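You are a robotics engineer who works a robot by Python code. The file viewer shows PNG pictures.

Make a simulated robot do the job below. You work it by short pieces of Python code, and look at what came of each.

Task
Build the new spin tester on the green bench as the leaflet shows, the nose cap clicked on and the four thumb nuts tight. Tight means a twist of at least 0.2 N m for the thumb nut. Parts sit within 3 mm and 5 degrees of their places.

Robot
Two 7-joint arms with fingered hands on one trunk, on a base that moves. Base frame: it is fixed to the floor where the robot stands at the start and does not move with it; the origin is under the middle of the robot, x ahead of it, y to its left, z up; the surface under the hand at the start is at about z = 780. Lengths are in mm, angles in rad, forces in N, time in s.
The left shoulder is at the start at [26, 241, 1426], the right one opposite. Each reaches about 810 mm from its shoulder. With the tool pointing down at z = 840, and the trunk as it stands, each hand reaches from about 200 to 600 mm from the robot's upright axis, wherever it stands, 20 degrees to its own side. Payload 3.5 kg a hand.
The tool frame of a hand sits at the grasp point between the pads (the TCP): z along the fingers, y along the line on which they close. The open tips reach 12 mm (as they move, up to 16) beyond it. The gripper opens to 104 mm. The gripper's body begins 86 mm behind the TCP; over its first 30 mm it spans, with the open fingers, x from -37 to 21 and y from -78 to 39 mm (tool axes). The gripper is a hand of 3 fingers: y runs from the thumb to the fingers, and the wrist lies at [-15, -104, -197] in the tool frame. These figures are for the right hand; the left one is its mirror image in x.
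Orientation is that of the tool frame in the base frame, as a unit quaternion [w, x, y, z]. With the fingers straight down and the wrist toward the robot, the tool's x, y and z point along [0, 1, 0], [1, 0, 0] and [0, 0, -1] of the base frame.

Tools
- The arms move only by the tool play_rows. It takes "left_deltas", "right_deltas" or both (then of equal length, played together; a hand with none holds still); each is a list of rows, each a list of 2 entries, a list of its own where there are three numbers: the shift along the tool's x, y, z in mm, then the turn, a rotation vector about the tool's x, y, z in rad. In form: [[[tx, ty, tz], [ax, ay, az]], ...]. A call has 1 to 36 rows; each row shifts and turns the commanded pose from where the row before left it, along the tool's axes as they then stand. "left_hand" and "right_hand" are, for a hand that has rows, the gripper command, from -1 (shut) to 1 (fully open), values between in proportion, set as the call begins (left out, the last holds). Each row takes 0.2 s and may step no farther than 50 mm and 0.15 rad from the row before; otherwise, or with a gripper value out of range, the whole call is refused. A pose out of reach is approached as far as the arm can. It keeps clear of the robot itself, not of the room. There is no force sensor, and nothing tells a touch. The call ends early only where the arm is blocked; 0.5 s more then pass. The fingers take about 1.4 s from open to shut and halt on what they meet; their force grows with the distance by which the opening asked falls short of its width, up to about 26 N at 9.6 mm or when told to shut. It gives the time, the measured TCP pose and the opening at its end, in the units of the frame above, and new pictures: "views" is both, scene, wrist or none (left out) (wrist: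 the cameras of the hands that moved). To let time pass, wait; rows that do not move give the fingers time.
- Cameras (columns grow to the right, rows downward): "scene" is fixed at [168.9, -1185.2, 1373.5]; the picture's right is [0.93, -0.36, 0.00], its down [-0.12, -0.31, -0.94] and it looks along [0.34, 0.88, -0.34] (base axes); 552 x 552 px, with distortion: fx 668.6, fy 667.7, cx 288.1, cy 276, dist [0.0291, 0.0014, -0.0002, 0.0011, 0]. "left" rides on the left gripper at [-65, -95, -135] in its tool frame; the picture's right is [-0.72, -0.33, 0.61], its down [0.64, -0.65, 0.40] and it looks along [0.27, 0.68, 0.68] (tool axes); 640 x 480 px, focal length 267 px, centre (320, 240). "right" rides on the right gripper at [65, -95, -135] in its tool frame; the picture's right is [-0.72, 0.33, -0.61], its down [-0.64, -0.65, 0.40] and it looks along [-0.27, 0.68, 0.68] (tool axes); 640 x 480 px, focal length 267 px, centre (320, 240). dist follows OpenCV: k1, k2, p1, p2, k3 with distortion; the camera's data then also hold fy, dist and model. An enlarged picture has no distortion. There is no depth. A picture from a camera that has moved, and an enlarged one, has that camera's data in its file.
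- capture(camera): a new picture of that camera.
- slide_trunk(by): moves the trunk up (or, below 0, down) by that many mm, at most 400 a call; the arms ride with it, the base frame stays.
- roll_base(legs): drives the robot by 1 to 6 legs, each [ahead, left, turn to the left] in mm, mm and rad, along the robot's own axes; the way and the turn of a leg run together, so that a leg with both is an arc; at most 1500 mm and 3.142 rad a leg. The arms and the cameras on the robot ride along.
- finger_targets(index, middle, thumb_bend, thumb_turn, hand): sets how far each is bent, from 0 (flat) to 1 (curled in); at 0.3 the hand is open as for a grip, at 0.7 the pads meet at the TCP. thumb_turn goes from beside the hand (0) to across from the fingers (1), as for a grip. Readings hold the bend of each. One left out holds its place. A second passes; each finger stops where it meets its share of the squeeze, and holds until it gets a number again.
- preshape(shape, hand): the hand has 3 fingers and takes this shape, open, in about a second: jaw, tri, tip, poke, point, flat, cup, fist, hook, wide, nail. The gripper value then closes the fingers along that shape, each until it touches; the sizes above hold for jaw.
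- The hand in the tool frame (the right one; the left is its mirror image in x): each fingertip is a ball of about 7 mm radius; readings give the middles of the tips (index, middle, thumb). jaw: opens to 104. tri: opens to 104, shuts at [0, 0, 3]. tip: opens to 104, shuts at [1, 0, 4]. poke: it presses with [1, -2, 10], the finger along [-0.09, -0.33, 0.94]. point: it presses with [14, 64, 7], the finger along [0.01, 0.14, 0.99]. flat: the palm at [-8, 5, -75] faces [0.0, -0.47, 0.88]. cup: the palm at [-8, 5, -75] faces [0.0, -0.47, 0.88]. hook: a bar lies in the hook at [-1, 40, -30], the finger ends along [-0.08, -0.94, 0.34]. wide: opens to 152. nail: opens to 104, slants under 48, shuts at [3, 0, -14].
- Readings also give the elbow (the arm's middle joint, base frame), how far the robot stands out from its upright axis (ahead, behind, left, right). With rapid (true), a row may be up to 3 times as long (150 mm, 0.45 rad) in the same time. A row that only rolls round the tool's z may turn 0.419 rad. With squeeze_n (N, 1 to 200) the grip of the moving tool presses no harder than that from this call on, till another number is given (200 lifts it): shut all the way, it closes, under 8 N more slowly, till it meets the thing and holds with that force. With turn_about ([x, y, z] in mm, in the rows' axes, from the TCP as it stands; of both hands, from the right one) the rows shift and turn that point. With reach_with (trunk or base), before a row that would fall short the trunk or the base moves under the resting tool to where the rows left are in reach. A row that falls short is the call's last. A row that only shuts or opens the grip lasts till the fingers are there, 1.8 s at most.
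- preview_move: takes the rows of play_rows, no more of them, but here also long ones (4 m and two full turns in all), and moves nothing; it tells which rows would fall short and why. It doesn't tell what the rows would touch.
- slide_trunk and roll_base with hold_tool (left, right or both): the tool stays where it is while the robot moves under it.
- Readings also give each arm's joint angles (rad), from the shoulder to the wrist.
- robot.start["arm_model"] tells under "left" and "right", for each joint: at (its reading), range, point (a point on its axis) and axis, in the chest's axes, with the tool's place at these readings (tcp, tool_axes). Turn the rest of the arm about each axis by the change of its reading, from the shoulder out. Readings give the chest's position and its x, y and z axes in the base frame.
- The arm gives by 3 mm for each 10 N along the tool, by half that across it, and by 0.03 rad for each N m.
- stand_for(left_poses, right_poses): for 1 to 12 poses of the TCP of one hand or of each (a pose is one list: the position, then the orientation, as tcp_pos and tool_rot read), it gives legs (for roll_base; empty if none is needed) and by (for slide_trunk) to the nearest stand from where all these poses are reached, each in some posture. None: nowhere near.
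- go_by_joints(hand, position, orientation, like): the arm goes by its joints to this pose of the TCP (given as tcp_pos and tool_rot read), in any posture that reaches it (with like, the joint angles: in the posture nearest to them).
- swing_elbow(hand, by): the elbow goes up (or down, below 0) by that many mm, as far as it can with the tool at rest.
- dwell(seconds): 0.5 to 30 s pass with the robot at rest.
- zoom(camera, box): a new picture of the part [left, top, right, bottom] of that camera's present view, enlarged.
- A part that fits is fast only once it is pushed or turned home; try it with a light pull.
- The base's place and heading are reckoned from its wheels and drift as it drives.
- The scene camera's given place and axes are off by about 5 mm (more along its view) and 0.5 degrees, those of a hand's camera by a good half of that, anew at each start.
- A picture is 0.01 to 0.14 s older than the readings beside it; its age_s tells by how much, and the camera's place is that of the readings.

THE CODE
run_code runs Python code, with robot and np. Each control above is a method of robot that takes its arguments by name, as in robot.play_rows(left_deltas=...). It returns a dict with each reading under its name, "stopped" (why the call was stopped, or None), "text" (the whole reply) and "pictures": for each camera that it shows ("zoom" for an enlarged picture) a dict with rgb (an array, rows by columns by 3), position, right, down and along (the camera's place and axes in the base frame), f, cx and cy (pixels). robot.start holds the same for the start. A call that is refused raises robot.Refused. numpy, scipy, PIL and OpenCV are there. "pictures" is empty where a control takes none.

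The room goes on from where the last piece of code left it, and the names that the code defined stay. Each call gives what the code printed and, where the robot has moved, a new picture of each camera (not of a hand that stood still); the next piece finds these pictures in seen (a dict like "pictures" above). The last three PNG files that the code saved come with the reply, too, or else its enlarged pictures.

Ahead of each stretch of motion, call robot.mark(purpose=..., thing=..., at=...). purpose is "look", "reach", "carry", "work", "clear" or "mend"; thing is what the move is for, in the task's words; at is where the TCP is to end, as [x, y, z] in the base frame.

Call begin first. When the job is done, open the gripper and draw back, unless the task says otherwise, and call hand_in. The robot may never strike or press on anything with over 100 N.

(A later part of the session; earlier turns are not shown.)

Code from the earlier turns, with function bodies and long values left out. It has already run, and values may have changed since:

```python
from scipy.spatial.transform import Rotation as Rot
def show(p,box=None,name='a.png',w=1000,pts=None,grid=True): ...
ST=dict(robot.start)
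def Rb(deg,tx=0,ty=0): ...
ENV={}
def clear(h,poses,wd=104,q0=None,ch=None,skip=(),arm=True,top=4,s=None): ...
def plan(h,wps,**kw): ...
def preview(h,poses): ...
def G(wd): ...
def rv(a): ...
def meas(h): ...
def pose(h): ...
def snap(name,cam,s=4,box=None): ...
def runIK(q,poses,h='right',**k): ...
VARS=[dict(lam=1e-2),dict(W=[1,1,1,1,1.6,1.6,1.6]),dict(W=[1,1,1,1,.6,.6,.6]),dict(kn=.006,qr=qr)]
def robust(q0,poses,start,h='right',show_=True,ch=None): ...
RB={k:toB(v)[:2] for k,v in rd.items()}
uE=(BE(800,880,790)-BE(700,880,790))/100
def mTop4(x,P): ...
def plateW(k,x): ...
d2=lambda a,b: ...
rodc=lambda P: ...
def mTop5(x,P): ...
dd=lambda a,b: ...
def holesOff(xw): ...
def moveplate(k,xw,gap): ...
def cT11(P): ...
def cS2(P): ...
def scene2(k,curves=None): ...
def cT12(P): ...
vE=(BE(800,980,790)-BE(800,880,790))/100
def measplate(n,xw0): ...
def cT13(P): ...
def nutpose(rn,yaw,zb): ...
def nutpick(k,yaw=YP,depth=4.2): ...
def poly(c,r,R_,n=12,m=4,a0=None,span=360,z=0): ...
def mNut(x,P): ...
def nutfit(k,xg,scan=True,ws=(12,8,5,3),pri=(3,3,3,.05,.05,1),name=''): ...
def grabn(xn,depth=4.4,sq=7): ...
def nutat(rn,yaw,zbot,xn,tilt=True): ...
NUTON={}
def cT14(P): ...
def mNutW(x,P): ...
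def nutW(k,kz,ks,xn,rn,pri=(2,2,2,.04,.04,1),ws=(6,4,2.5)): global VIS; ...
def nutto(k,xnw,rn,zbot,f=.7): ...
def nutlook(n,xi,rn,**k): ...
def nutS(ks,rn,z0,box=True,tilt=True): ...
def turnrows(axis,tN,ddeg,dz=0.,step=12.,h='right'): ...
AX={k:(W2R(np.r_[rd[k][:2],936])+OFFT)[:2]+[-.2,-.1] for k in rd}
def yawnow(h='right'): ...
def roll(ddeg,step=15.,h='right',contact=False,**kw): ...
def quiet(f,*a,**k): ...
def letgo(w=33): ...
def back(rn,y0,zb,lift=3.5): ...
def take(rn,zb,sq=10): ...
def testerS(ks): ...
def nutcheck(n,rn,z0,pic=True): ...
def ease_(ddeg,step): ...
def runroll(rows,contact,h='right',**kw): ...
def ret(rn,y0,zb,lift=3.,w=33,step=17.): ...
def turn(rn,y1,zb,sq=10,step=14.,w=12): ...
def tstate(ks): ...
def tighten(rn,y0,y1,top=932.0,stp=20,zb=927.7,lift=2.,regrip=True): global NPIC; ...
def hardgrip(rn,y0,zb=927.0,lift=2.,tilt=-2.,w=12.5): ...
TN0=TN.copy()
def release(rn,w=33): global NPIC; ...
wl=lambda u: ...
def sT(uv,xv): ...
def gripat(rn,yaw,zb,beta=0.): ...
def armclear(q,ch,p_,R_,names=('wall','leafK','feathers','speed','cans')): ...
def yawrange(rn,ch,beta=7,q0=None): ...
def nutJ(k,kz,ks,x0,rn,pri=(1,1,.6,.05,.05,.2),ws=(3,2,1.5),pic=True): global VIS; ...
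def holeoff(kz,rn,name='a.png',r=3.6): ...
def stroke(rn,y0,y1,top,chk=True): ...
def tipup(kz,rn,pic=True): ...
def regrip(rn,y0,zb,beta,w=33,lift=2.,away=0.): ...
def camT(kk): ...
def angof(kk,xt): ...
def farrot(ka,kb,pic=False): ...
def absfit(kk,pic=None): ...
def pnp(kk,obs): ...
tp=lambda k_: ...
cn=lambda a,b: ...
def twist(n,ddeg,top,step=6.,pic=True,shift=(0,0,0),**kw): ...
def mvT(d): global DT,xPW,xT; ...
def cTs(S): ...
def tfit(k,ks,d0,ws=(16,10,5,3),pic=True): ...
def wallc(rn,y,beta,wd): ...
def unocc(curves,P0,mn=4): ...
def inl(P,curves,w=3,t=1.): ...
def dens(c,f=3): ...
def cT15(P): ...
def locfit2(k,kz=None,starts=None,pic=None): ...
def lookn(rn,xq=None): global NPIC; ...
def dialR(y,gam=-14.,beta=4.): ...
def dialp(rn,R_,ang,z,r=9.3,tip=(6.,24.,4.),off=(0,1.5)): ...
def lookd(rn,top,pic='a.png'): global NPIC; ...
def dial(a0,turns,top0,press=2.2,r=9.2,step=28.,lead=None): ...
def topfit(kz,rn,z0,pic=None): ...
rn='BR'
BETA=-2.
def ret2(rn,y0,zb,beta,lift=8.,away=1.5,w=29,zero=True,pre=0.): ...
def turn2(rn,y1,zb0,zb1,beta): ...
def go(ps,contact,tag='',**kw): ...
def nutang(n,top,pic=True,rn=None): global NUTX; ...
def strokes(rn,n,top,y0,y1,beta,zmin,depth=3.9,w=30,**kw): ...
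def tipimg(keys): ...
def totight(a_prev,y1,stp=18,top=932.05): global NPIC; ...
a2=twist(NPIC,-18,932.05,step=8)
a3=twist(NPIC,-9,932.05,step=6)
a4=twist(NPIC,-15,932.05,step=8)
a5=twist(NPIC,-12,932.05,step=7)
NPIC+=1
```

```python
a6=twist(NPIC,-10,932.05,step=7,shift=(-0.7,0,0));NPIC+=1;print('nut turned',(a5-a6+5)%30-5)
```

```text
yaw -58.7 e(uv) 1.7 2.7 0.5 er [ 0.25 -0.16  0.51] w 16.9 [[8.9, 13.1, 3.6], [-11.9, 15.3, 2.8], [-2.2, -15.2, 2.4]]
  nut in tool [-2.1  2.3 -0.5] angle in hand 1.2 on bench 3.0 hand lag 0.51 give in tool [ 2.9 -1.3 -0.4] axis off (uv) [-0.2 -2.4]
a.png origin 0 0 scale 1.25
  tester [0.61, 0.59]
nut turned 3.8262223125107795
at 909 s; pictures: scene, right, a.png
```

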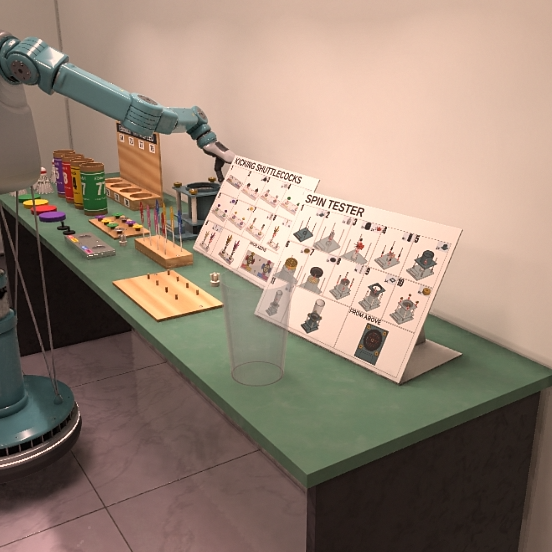

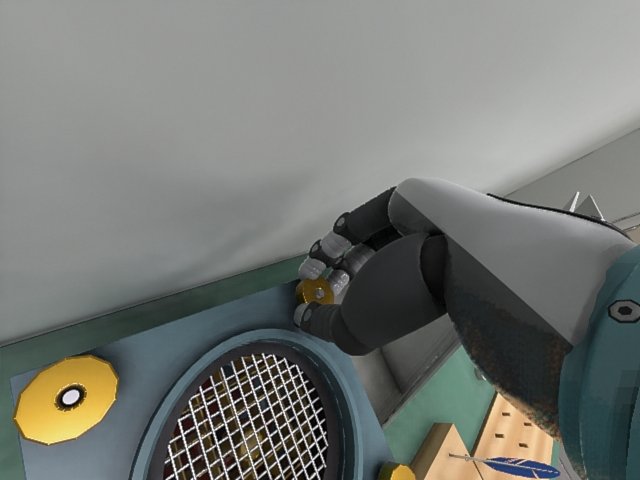

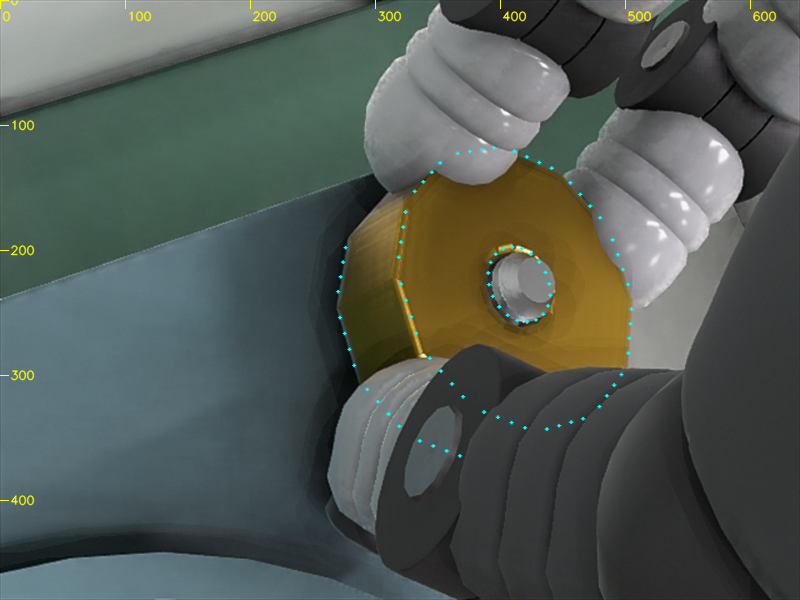

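```python
a7=twist(NPIC,-9,932.05,step=6);NPIC+=1;print('nut turned',(a6-a7+5)%30-5)
```

```text
yaw -67.7 e(uv) 1.7 2.8 1.3 er [ 0.27 -0.2   0.27] w 17.0 [[8.9, 13.1, 3.6], [-11.9, 15.3, 2.8], [-1.2, -15.5, 1.8]]
  nut in tool [-2.2  2.3  0.1] angle in hand 0.4 on bench 23.0 hand lag 0.28 give in tool [ 2.8 -1.8 -1.2] axis off (uv) [-0.5 -2.5]
a.png origin 0 0 scale 1.25
  tester [0.61, 0.59]
nut turned 10.005531638161493
at 910 s; pictures: scene, right, a.png
```

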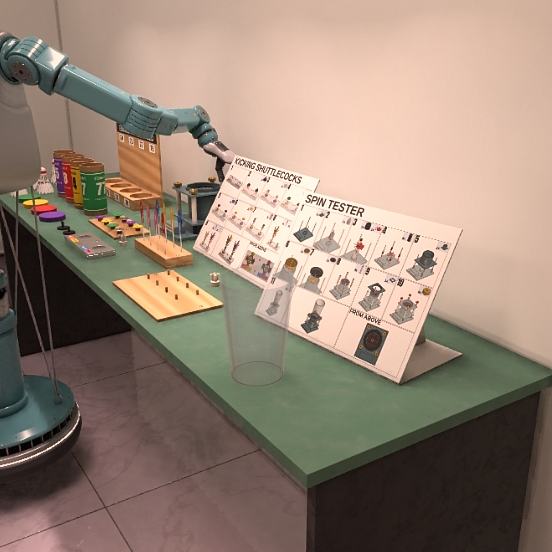

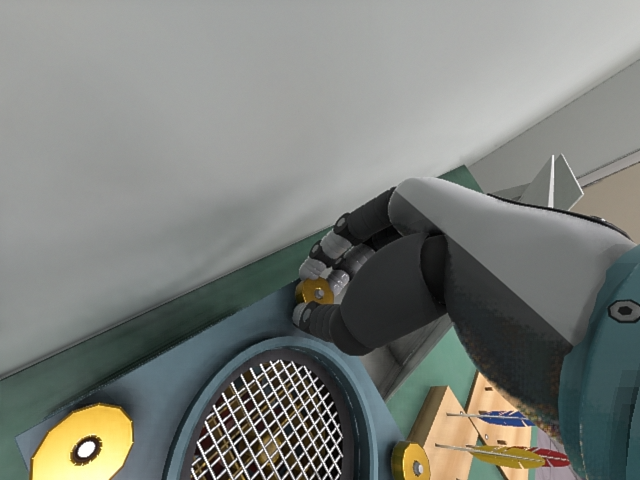

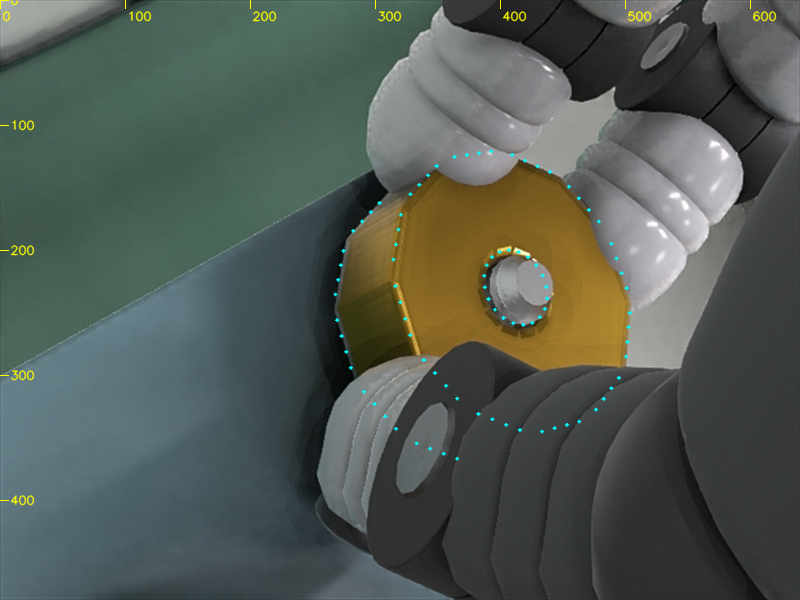

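```python
def release(rn,w=33,pic=True):
    global NPIC
    snap('L1','right');m1=meas('right')
    runroll([([0,0,0],[0,0,0]),([0,0,0],[0,0,0])],True,right_hand=G(w));snap('U1','right');m2=meas('right')
    d=m2[0]-m1[0];print('spring-back uvz',np.round([d@uE,d@vE,d[2]],1),np.degrees(Rot.from_matrix(m2[1]@m1[1].T).as_rotvec()).round(2))
    try:farrot('L1','U1')
    except Exception as ex:print(ex)
    a=nutang(NPIC,932.05,pic);NPIC+=1;return a
release(rn,25,False)
TN=np.array([-1.2,0.9,0.]);AX[rn]=AX[rn]+(0.5*uE-0.6*vE)[:2]
p,R=pose('right');go([(p+[0,0,3],R)],True,'up')
go(ret2(rn,42,927.3,BETA,pre=5.,lift=8,zero=False),False,'ret ',gr=G(29))
a0=nutang(NPIC,932.05);NPIC+=1
```

```text
spring-back uvz [-1.6 -2.3 -0.7] [-0.23  0.2  -0.71]
  moved [ 0.84 -1.    1.91] turned [-0.03  0.19 -1.52] inl 22 / 114 122
  nut in tool [ 0.7  0.5 -0.5] angle in hand 2.5 on bench 24.3 hand lag -0.44 give in tool [ 0.4 -0.4 -0.6] axis off (uv) [1.4 0.3]
up yaw -68 e(uvz) [-0.6  0.2  0.9] w 24.8 [[6.0, 19.8, 4.0], [-11.2, 18.8, 4.0], [-0.2, -20.9, 3.3]] t 912.1 
ret  yaw 42 e(uvz) [-0.2  1.5  0.2] w 29.0 [[6.5, 22.0, 4.3], [-11.0, 21.1, 4.2], [0.1, -22.4, 2.6]] t 916.5 
  nut in tool [-1.5  1.4 -1. ] angle in hand 13.8 on bench 25.5 hand lag -0.04 give in tool [ 0.3  0.2 -0. ] axis off (uv) [0.3 1.2]
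a.png origin 0 0 scale 1.25
at 917 s; pictures: scene, right, a.png
```

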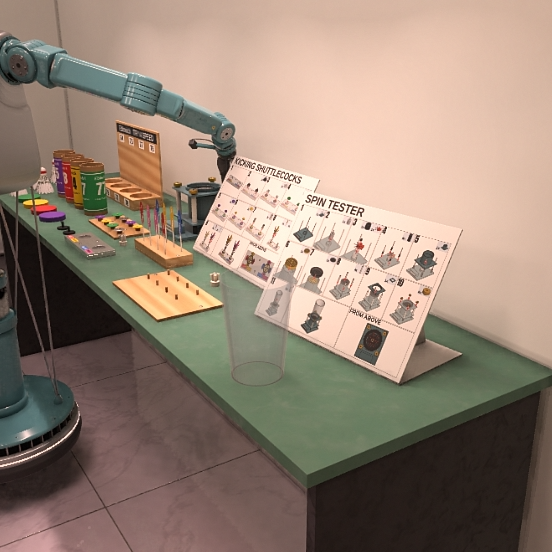

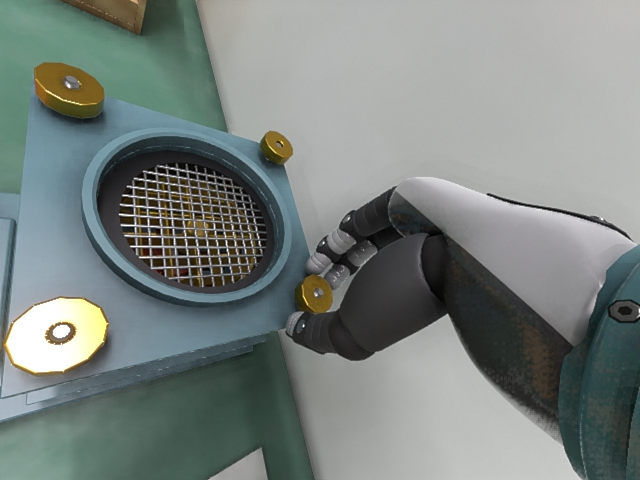

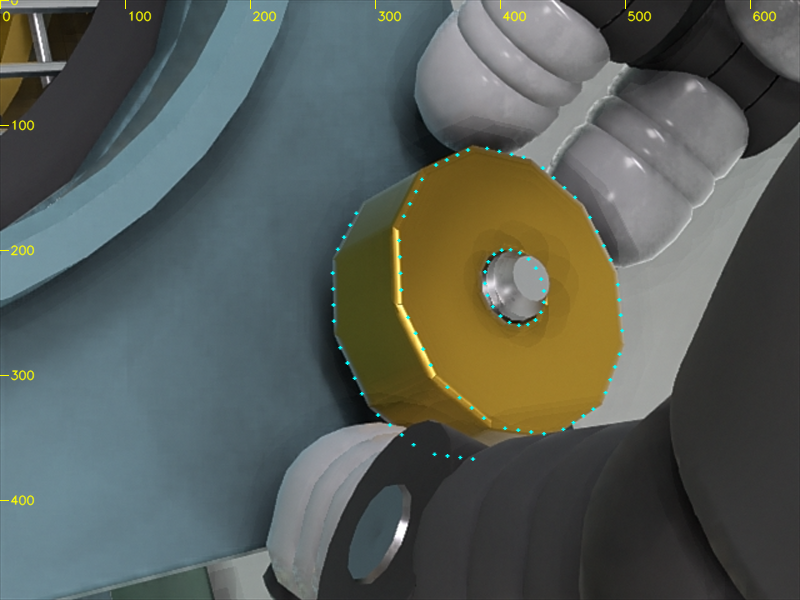

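```python
TN=np.array([-1.4,1.2,0.])
runroll([([0,0,0],[0,0,0])],True,right_hand=-1.,squeeze_n=200);print(ST['right_width'],ST['right_fingertips'])
a0=nutang(NPIC,932.05,False);NPIC+=1
a1=twist(NPIC,-18,932.05,step=8);NPIC+=1;print('nut turned',(a0-a1+5)%30-5)
```

```text
16.3 [[5.5, 13.9, 4.4], [-11.1, 15.7, 4.5], [-0.7, -15.5, 1.8]]
  nut in tool [-2.8  1.1 -0.8] angle in hand 11.8 on bench 23.8 hand lag 0.15 give in tool [1.3 0.3 0.7] axis off (uv) [1.  0.1]
 yaw 23.8 e(uv) -1.6 2.1 -0.2 er [ 0.26 -0.13  0.44] w 15.2 [[6.3, 13.2, 3.7], [-10.7, 16.3, 3.9], [-4.4, -16.3, 1.7]]
  nut in tool [-4.1  1.6 -0.8] angle in hand 0.4 on bench 24.7 hand lag 0.44 give in tool [ 2.6 -0.5  0.2] axis off (uv) [ 1.7 -1.1]
a.png origin 0 0 scale 1.25
  tester [0.58, 0.42]
nut turned -0.840375843250392
at 919 s; pictures: scene, right, a.png
```

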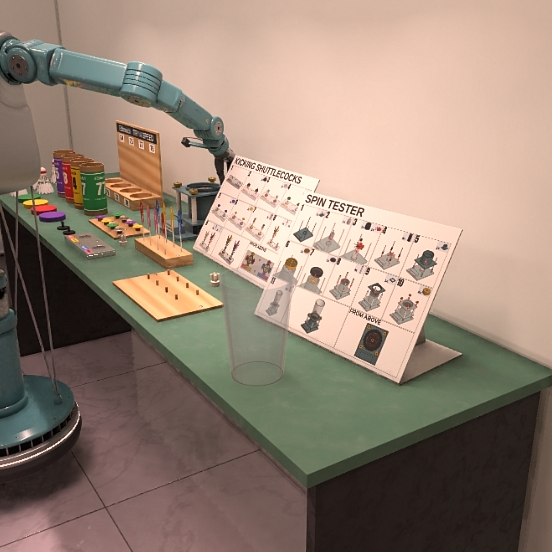

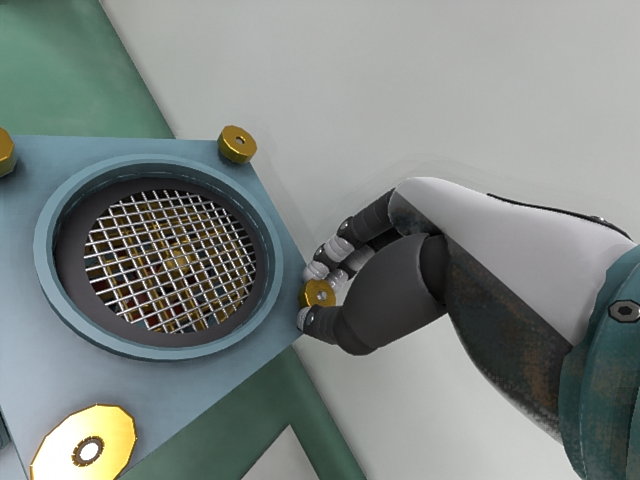

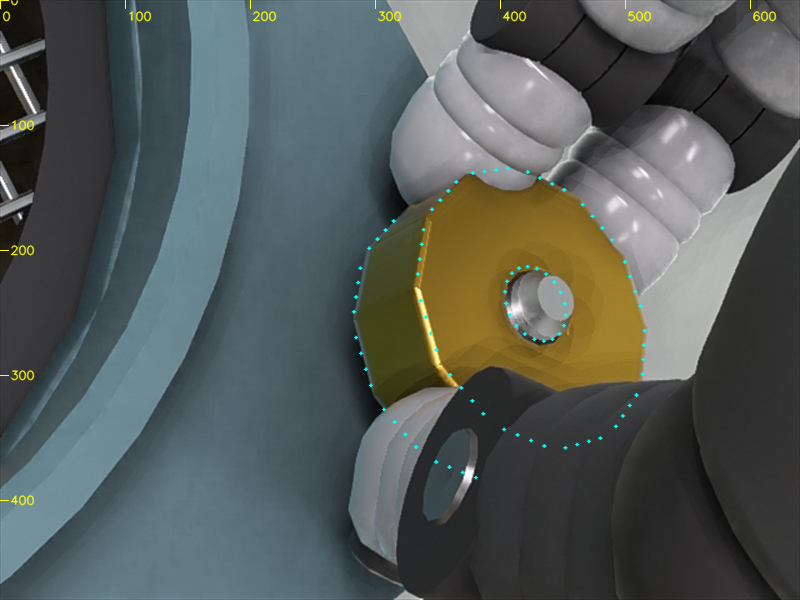

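```python
a2=twist(NPIC,-7,932.05,step=5,shift=(-0.6,0,0));NPIC+=1;print('nut turned',(a1-a2+5)%30-5)
```

```text
yaw 16.8 e(uv) -1.7 3.9 -0.7 er [ 0.26 -0.2   1.01] w 14.8 [[6.3, 13.2, 3.7], [-12.6, 16.2, 4.1], [-4.4, -16.3, 1.7]]
  nut in tool [-5.6  3.4  1.3] angle in hand 3.0 on bench 20.8 hand lag 1.00 give in tool [ 4.3 -0.3  0.8] axis off (uv) [ 3.9 -2.6]
a.png origin 0 0 scale 1.25
  tester [0.58, 0.41]
nut turned 3.899039988682315
at 920 s; pictures: scene, right, a.png
```

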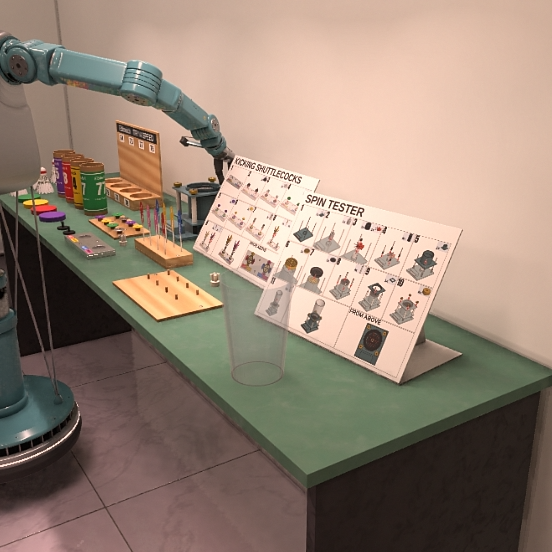

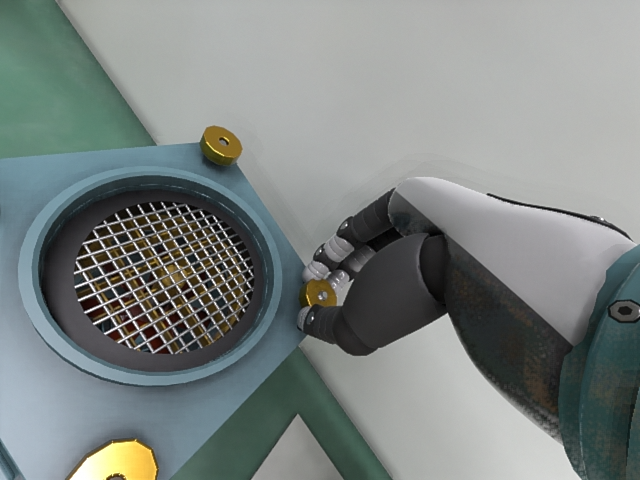

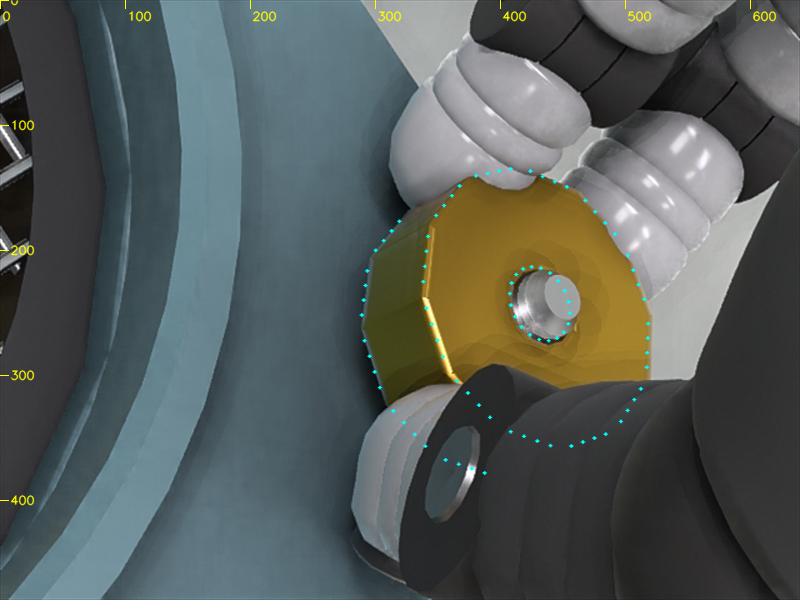

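```python
robot.mark(purpose='clear',thing='thumb nut',at=[float(v) for v in pose('right')[0]+[0,0,20]])
release(rn,29)
NUTON['BR']=932.05;ENV['nBR']=('c',RB['BR'].copy(),13,918,932.1)
TN=TN0.copy();BB=-7.;p,R=pose('right')
q0=np.array(ST['right_joint angles'])
g=gripat('BL',76,932.2,BB)
ps=plan('right',[(p+[0,0,14],R,8),(p*.5+g[0]*.5+[0,0,24]-uE*10,Rb(45)@rv(np.radians([-6,0,0])),30),(g[0]+[0,0,14],g[1],20)],rnd=8,ease=1.5)
Q=robust(q0,ps,(p,R));clear('right',ps,wd=29,top=5);preview('right',ps);print(len(ps))
q=Q[-1]
for y in (76,70,45,20,0,-20,-45,-60,-68):
    g_=gripat('BL',y,931,BB);Qy,e=runIK(q,[g_]*4,**VARS[0]);q=Qy[-1];a_=armclear(q,None,*g_);print(y,q.round(2),round(e,1),round(a_[0]),a_[1:],round(wallc('BL',y,BB,20)+1,1))
```

```text
spring-back uvz [ 2.  -4.7  1.3] [-0.16  0.03 -1.01]
  moved [ 3.14 -4.52  0.49] turned [-0.15  0.14 -0.97] inl 28 / 35 38
  nut in tool [0.1 1.8 0.1] angle in hand 5.4 on bench 22.2 hand lag -0.00 give in tool [-0.9  0.  -0.6] axis off (uv) [0.5 2.3]
a.png origin 0 0 scale 1.25
end [ 0.74  1.01 -0.54  0.81  1.86 -1.15 -1.33] err 0.2 margin [1.39 1.08 1.91 0.77 0.94 0.86 1.67] | j1 of variants [0.74, 0.74, 0.74, 0.72] errs [0, 0, 0, 0] max j2 1.49
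right clear: [('nBR', 1, 'finger', 0), ('top', 4, 'finger', 0), ('nBL', 5, 'finger', 12), ('wall', 8, 'finger', 0), ('tcollar', 9, 'finger', 11)] ('ikerr 0.1', 'q', [0.74, 1.01, -0.54, 0.81, 1.86, -1.15, -1.33], 'elbow', [613.0, 561.0, 1185.0])
every row is in reach
13
76 [ 0.74  0.98 -0.54  0.75  1.86 -1.14 -1.38] 0.0 22 ('wall', 'palm') 20.2
70 [ 0.65  1.03 -0.52  0.89  1.87 -1.02 -1.23] 0.1 30 ('wall', 'palm') 26.6
45 [ 0.47  1.21 -0.64  1.29  1.59 -0.56 -0.41] 0.1 29 ('wall', 'palm') 14.0
20 [ 0.47  1.24 -0.72  1.51  0.75 -0.62  0.76] 0.1 31 ('wall', 'palm') 7.5
0 [ 0.47  1.13 -0.65  1.57  0.45 -0.97  1.17] 0.1 34 ('wall', 'palm') 7.6
-20 [ 0.54  0.98 -0.63  1.52  0.3  -1.3   1.4 ] 0.0 30 ('wall', 'palm') 12.5
-45 [ 0.68  0.79 -0.62  1.33  0.17 -1.62  1.62] 0.0 28 ('wall', 'palm') 16.7
-60 [ 0.78  0.67 -0.61  1.14  0.11 -1.74  1.75] 0.0 28 ('wall', 'palm') 22.1
-68 [ 0.85  0.61 -0.6   1.    0.09 -1.78  1.81] 0.2 20 ('wall', 'cam') 17.8
at 921 s; pictures: scene, right, a.png
```

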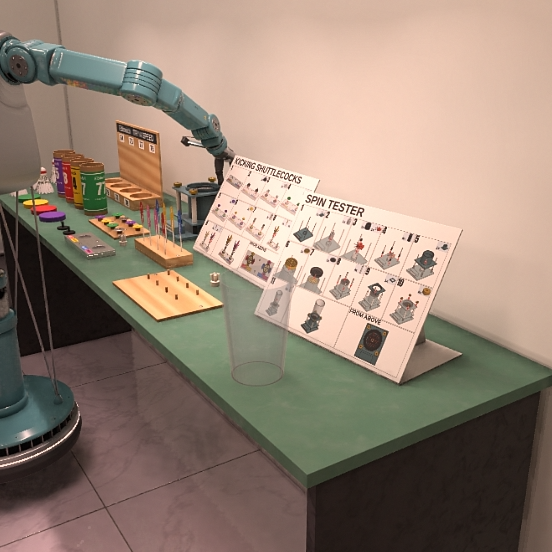

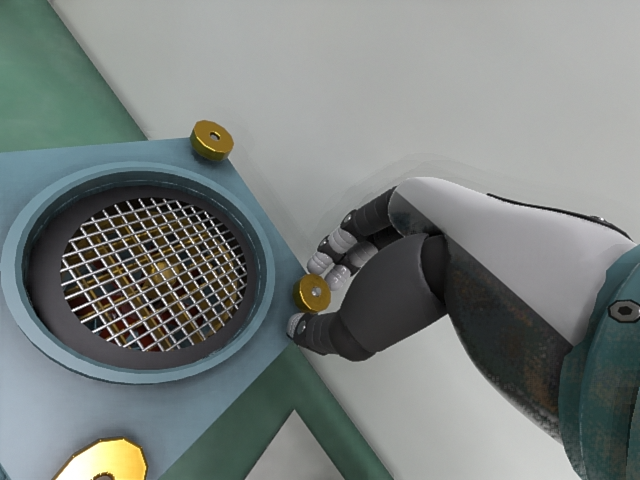

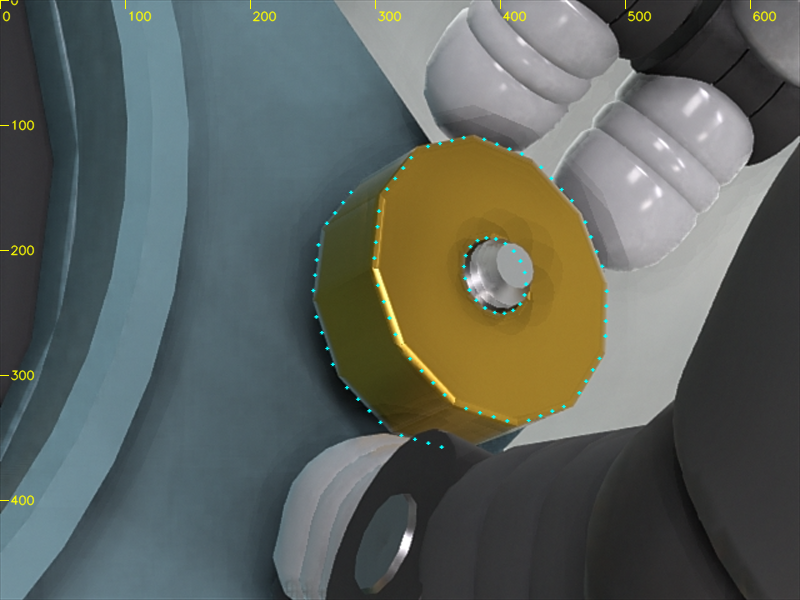

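```python
rn='BL';ATROD='BL';BB=-5.5;TN=np.array([-2.3,1.4,0.]);p,R=pose('right')
g=gripat(rn,74,932.0,BB)
robot.mark(purpose='reach',thing='thumb nut',at=[float(v) for v in g[0]])
ps=plan('right',[(p+[0,0,14]-uE*1.5,R,8),(p*.5+g[0]*.5+[0,0,25]-uE*10,Rb(45)@rv(np.radians([-5,0,0])),30),(g[0]+[0,0,17],g[1],20),(g[0],g[1],6)],rnd=6,ease=1.5)
clear('right',ps,wd=29,top=5);preview('right',ps)
go(ps,False,gr=G(30.5))
a0=nutang(NPIC,936.2);NPIC+=1
```

```text
right clear: [('tcollar', 0, 'finger', 15), ('nBL', 1, 'finger', 14), ('nBR', 1, 'finger', 0), ('top', 3, 'finger', 0), ('wall', 9, 'finger', 0)] ('ikerr 0.1', 'q', [0.72, 1.0, -0.54, 0.81, 1.83, -1.11, -1.3], 'elbow', [612.0, 562.0, 1180.0])
every row is in reach
 yaw 74 e(uvz) [ 0.6 -0.6 -0.7] w 30.0 [[5.7, 21.6, 4.0], [-11.0, 22.0, 3.9], [0.1, -23.2, 3.5]] t 924.8 
  nut in tool [-2.7  2.9  0. ] angle in hand 9.1 on bench 22.8 hand lag -0.04 give in tool [-0.2 -0.1  0.2] axis off (uv) [1.2 0.5]
a.png origin 0 0 scale 1.25
at 925 s; pictures: scene, right, a.png
```

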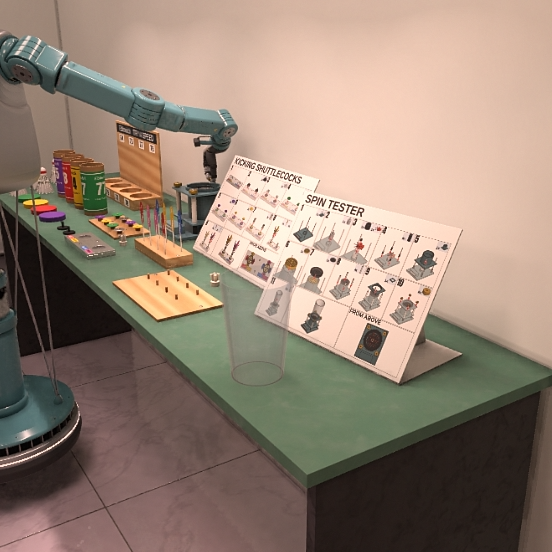

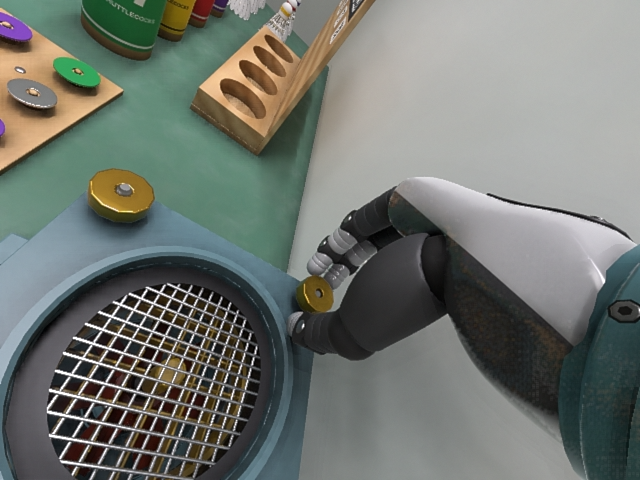

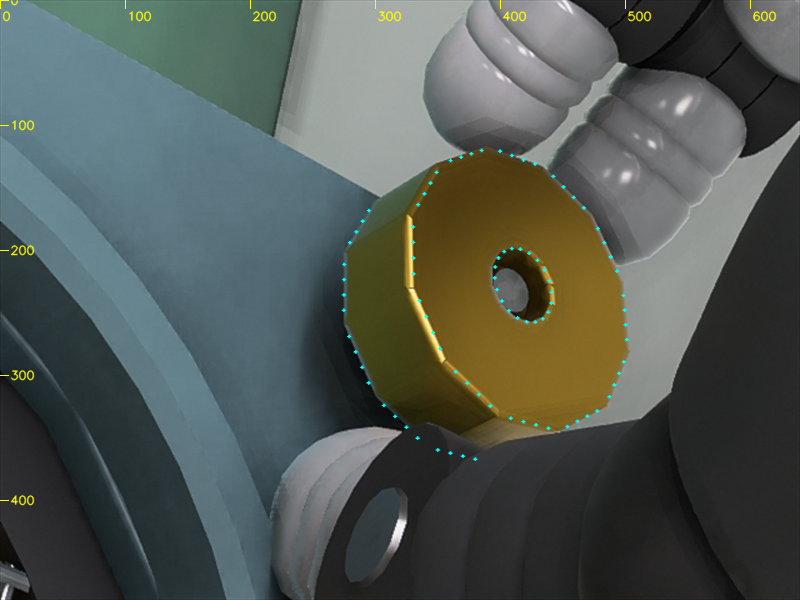

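```python
robot.mark(purpose='work',thing='thumb nut',at=[float(v) for v in gripat(rn,-66,931.4,BB)[0]])
AX[rn]=AX[rn]+(0.3*uE+0.3*vE)[:2]
go(turn2(rn,18,932.0,931.6,BB),True,'turn',gr=G(12),squeeze_n=10)
a=nutang(NPIC,936.1,False);NPIC+=1
Z=snap('Rw','right',3,box=[280,130,480,280]);show(Z,name='a.png',w=1000)
Z=snap('Sw','scene',6,box=[180,125,250,195]);show(Z,name='b.png',w=900)
```

```text
turn yaw 18 e(uvz) [-0.5 -0.5  0.7] w 17.8 [[6.2, 15.7, 4.0], [-10.8, 16.5, 2.7], [-0.7, -14.7, 2.5]] t 927.8 
  nut in tool [-3.2  2.7  0.2] angle in hand 10.3 on bench 28.5 hand lag 0.22 give in tool [-0.3 -0.6 -0.7] axis off (uv) [ 1.2 -0.5]
a.png origin 0 0 scale 1.5625
b.png origin 0 0 scale 1.6304
at 928 s; pictures: scene, right, a.png, b.png
```

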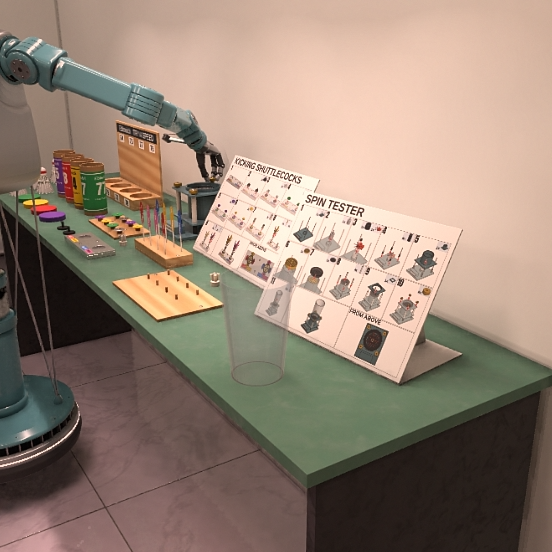

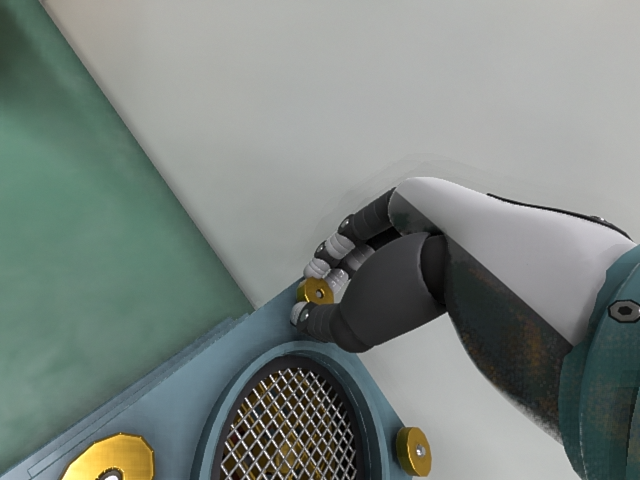

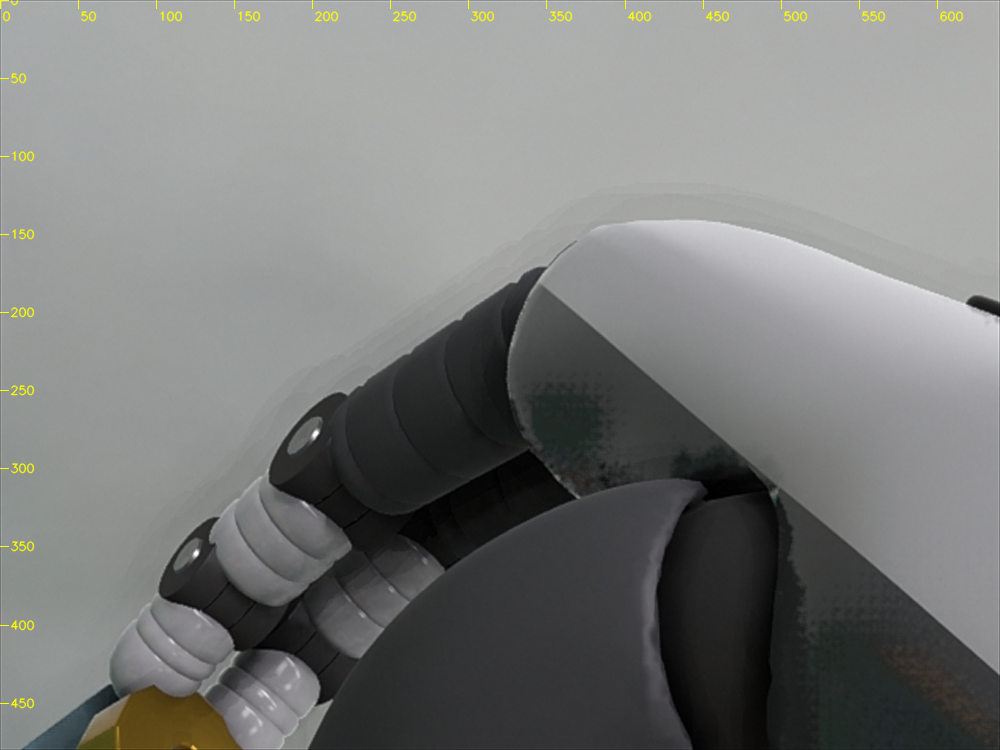

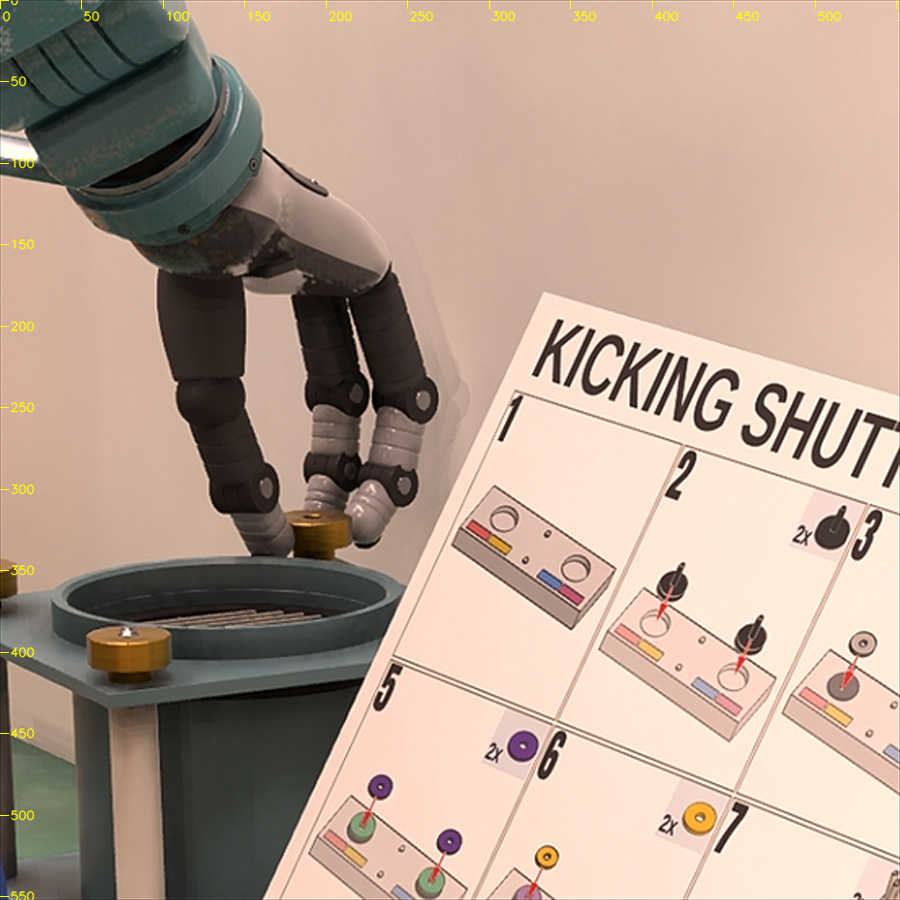

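```python
go(turn2(rn,-66,931.6,931.5,BB)[1:],True,'turn')
top=strokes(rn,2,935.8,76,-66,BB,929.0,depth=4.0,w=28.5,away=2.,lift=8.5);print(top)
a=nutang(NPIC,top);NPIC+=1;snap('Sx','scene',6,box=[150,130,242,222]);print(tstate('Sx'));e=nutS('Sx',rn,top)
```

```text
turn yaw -66 e(uvz) [ 0.7 -0.2 -0.3] w 19.5 [[6.2, 15.7, 4.0], [-10.8, 16.5, 2.7], [0.7, -16.4, 3.1]] t 930.8 
ret  yaw 76 e(uvz) [-0.4  0.3  0.3] w 27.7 [[5.6, 20.9, 4.8], [-11.2, 21.1, 4.1], [-0.4, -21.5, 3.2]] t 936.6 
turn yaw -66 e(uvz) [ 1.1 -0.4  1. ] w 18.6 [[6.2, 14.4, 3.5], [-10.4, 16.6, 4.5], [1.4, -15.9, 1.7]] t 941.6 
ret  yaw 76 e(uvz) [-0.5 -1.7 -0.2] w 26.1 [[6.2, 21.0, 3.8], [-12.2, 21.9, 4.3], [-0.3, -21.9, 3.1]] t 947.4 
turn yaw -66 e(uvz) [ 1.1 -0.3 -1. ] w 18.3 [[5.4, 15.4, 4.2], [-10.8, 16.1, 4.4], [1.4, -16.3, 3.1]] t 952.3 
935.0111111111112
  nut in tool [-3.   2.1 -0.9] angle in hand 2.7 on bench 26.7 hand lag -0.03 give in tool [0.9 0.7 1.1] axis off (uv) [-0.5 -0.5]
a.png origin 0 0 scale 1.25
[0.67, 0.44]
Sx BL side 0.62 top 934.42 bottom above plate 2.22 roll 3.6
c.png origin 303 250 scale 6.4286
at 952 s; pictures: scene, right, a.png, c.png
```

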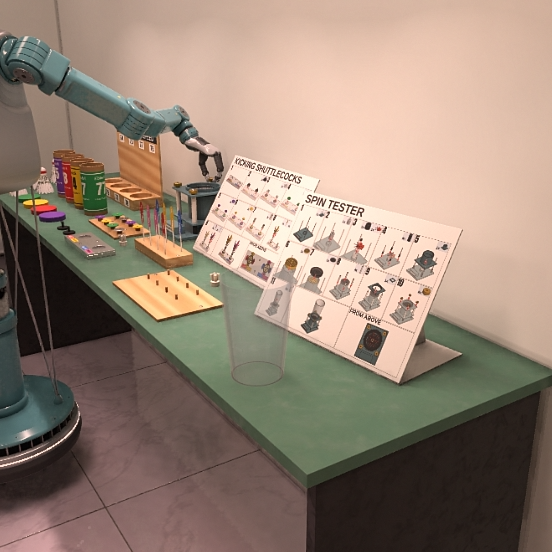

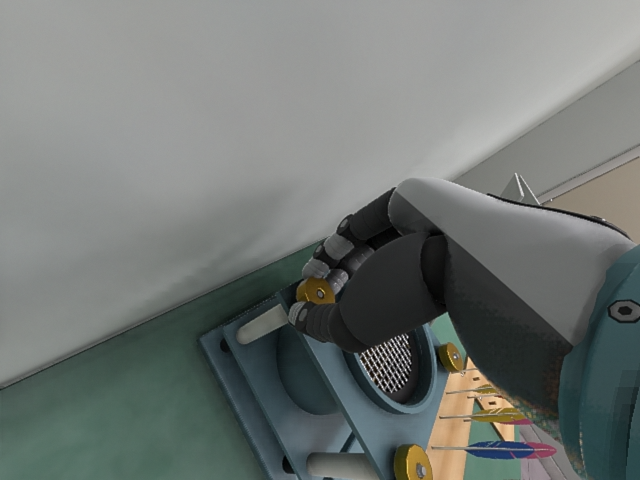

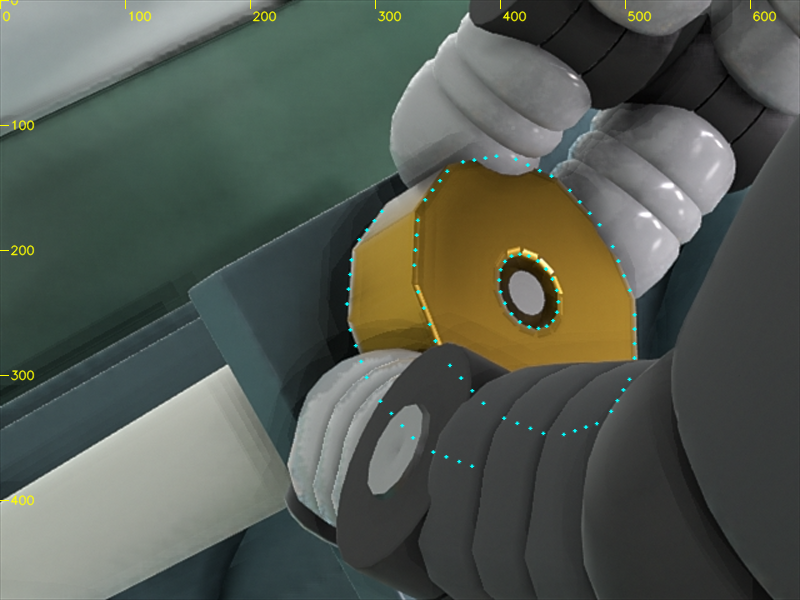

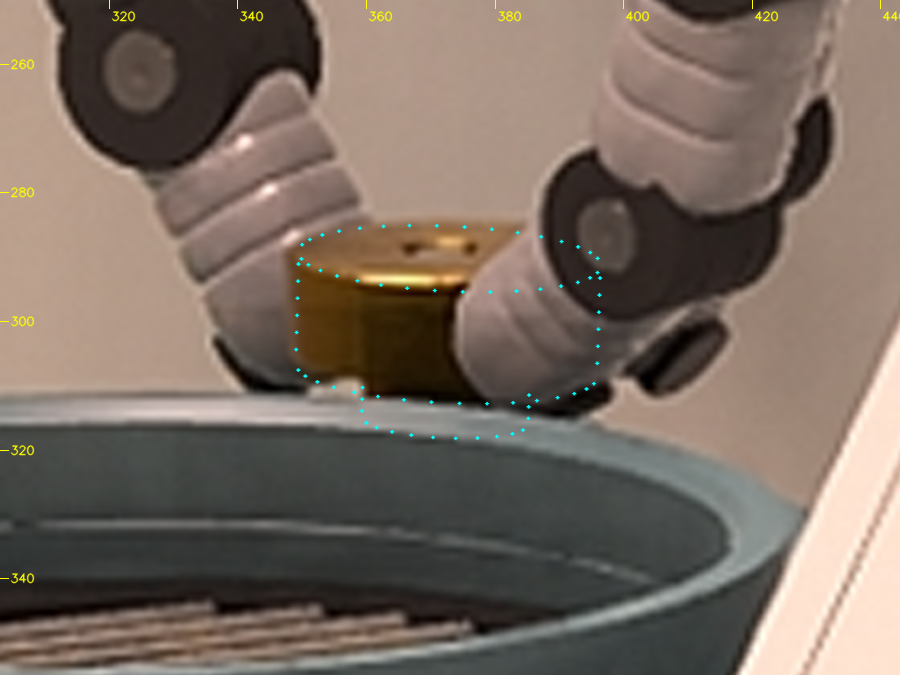

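```python
BB=-5.
top=strokes(rn,4,935.05,76,-66,BB,929.3,depth=4.0,w=28,away=2.,lift=8.5);print(top)
a=nutang(NPIC,top);NPIC+=1;snap('Sx','scene',6,box=[150,130,242,222]);print(tstate('Sx'))
```

```text
ret  yaw 76 e(uvz) [-0.9  0.1 -2.4] w 27.5 [[6.2, 21.9, 4.3], [-10.5, 21.1, 3.8], [0.1, -22.7, 2.4]] t 957.9 
turn yaw -66 e(uvz) [ 1.5 -0.8 -1.6] w 19.0 [[6.7, 14.3, 3.5], [-11.5, 15.8, 3.5], [0.1, -16.9, 1.0]] t 963.0 
ret  yaw 76 e(uvz) [ 0.3 -1.7 -0.8] w 27.9 [[6.1, 20.9, 3.5], [-10.5, 20.7, 3.8], [0.4, -21.0, 3.7]] t 968.4 
turn yaw -66 e(uvz) [ 1.1 -0.8 -0.8] w 19.4 [[6.5, 15.3, 3.3], [-10.3, 16.8, 4.1], [0.5, -16.5, 1.6]] t 973.4 
ret  yaw 76 e(uvz) [ 0.6 -1.  -1.2] w 28.2 [[5.7, 20.5, 4.3], [-10.7, 20.4, 3.3], [-0.6, -21.6, 2.7]] t 978.9 
turn yaw -66 e(uvz) [-0.2 -0.2 -1.5] w 19.8 [[6.1, 15.2, 3.6], [-10.7, 16.5, 3.1], [0.8, -16.2, 1.6]] t 983.9 
ret  yaw 76 e(uvz) [-0.2 -0.8 -0.9] w 29.1 [[7.5, 21.5, 4.1], [-10.9, 20.7, 4.8], [0.3, -22.0, 3.0]] t 989.5 
turn yaw -66 e(uvz) [-0.   0.5 -1.6] w 20.8 [[6.0, 15.5, 3.9], [-9.7, 17.8, 3.7], [2.5, -15.8, 1.9]] t 994.3 
933.4722222222224
  nut in tool [-2.4  2.9 -0.6] angle in hand 3.8 on bench 27.7 hand lag -0.10 give in tool [ 0.2 -0.6  1.6] axis off (uv) [ 0.4 -1.1]
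a.png origin 0 0 scale 1.25
[0.7, 0.43]
at 994 s; pictures: scene, a.png
```

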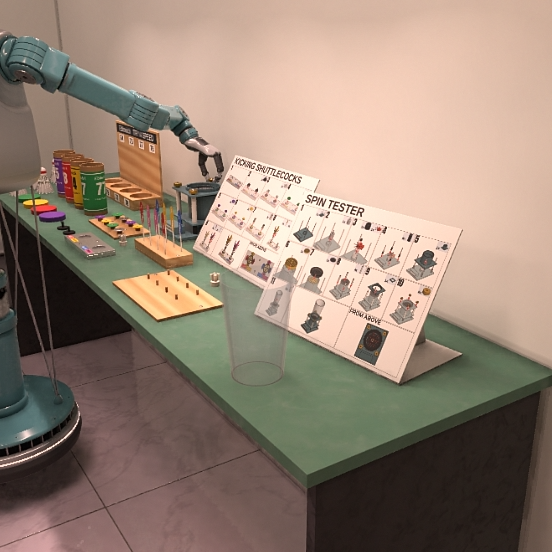

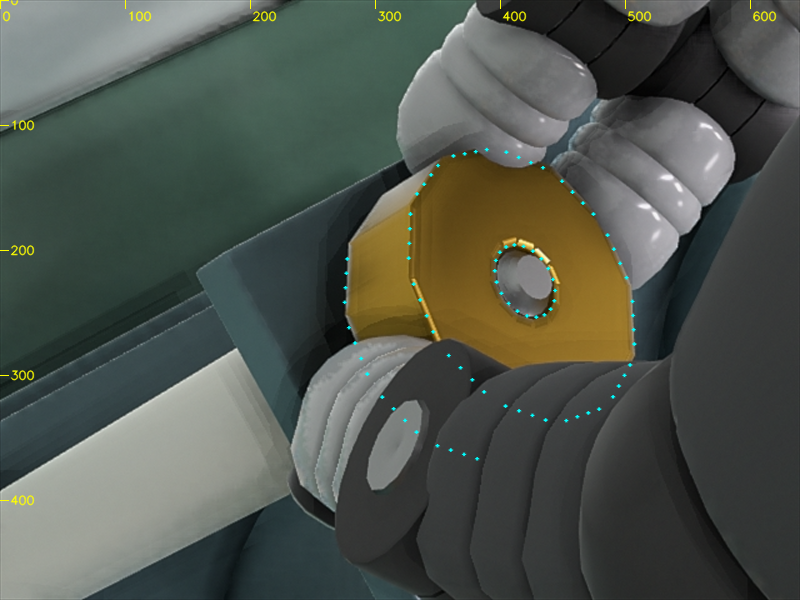

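```python
BB=-4.6
top=strokes(rn,3,933.47,76,-66,BB,929.5,depth=3.6,w=28,away=2.2,lift=8.5);print(top)
a=nutang(NPIC,top);NPIC+=1;snap('Sx','scene',6,box=[150,130,242,222]);print(tstate('Sx'))
tipimg(['R250z','R294z','R296z','R%dz'%(NPIC-1)])
```

```text
ret  yaw 76 e(uvz) [-2.  -0.5 -0.6] w 27.4 [[6.2, 21.1, 3.5], [-11.6, 22.1, 4.3], [-0.3, -22.4, 3.8]] t 1000.1 
turn yaw -66 e(uvz) [-0.7 -0.6 -1.2] w 11.1 [[7.5, 13.4, 4.4], [-11.7, 13.0, 3.9], [-0.9, -14.6, 2.2]] t 1005.0 
ret  yaw 76 e(uvz) [-0.4  0.5 -1. ] w 27.3 [[6.1, 20.8, 5.3], [-10.7, 20.4, 3.9], [0.1, -22.2, 2.3]] t 1011.0 
turn yaw -66 e(uvz) [0.3 0.2 0. ] w 13.1 [[5.6, 12.3, 4.0], [-10.9, 13.3, 4.9], [-0.1, -14.1, 2.3]] t 1016.4 
ret  yaw 76 e(uvz) [-1.2  0.7  0.6] w 27.7 [[6.6, 20.4, 3.7], [-10.9, 20.9, 4.4], [0.0, -22.3, 3.3]] t 1022.1 
turn yaw -66 e(uvz) [ 1.  -0.1  0.5] w 16.4 [[6.6, 14.0, 4.4], [-10.7, 17.2, 3.5], [0.7, -15.5, 2.5]] t 1027.2 
932.2866666666669
  nut in tool [-2.9  1.7  1.5] angle in hand 2.2 on bench 26.1 hand lag -0.12 give in tool [ 0.9  0.6 -0.5] axis off (uv) [-0.4 -0.4]
a.png origin 0 0 scale 1.25
[0.56, 0.45]
at 1027 s; pictures: scene, right, a.png, b.png
```

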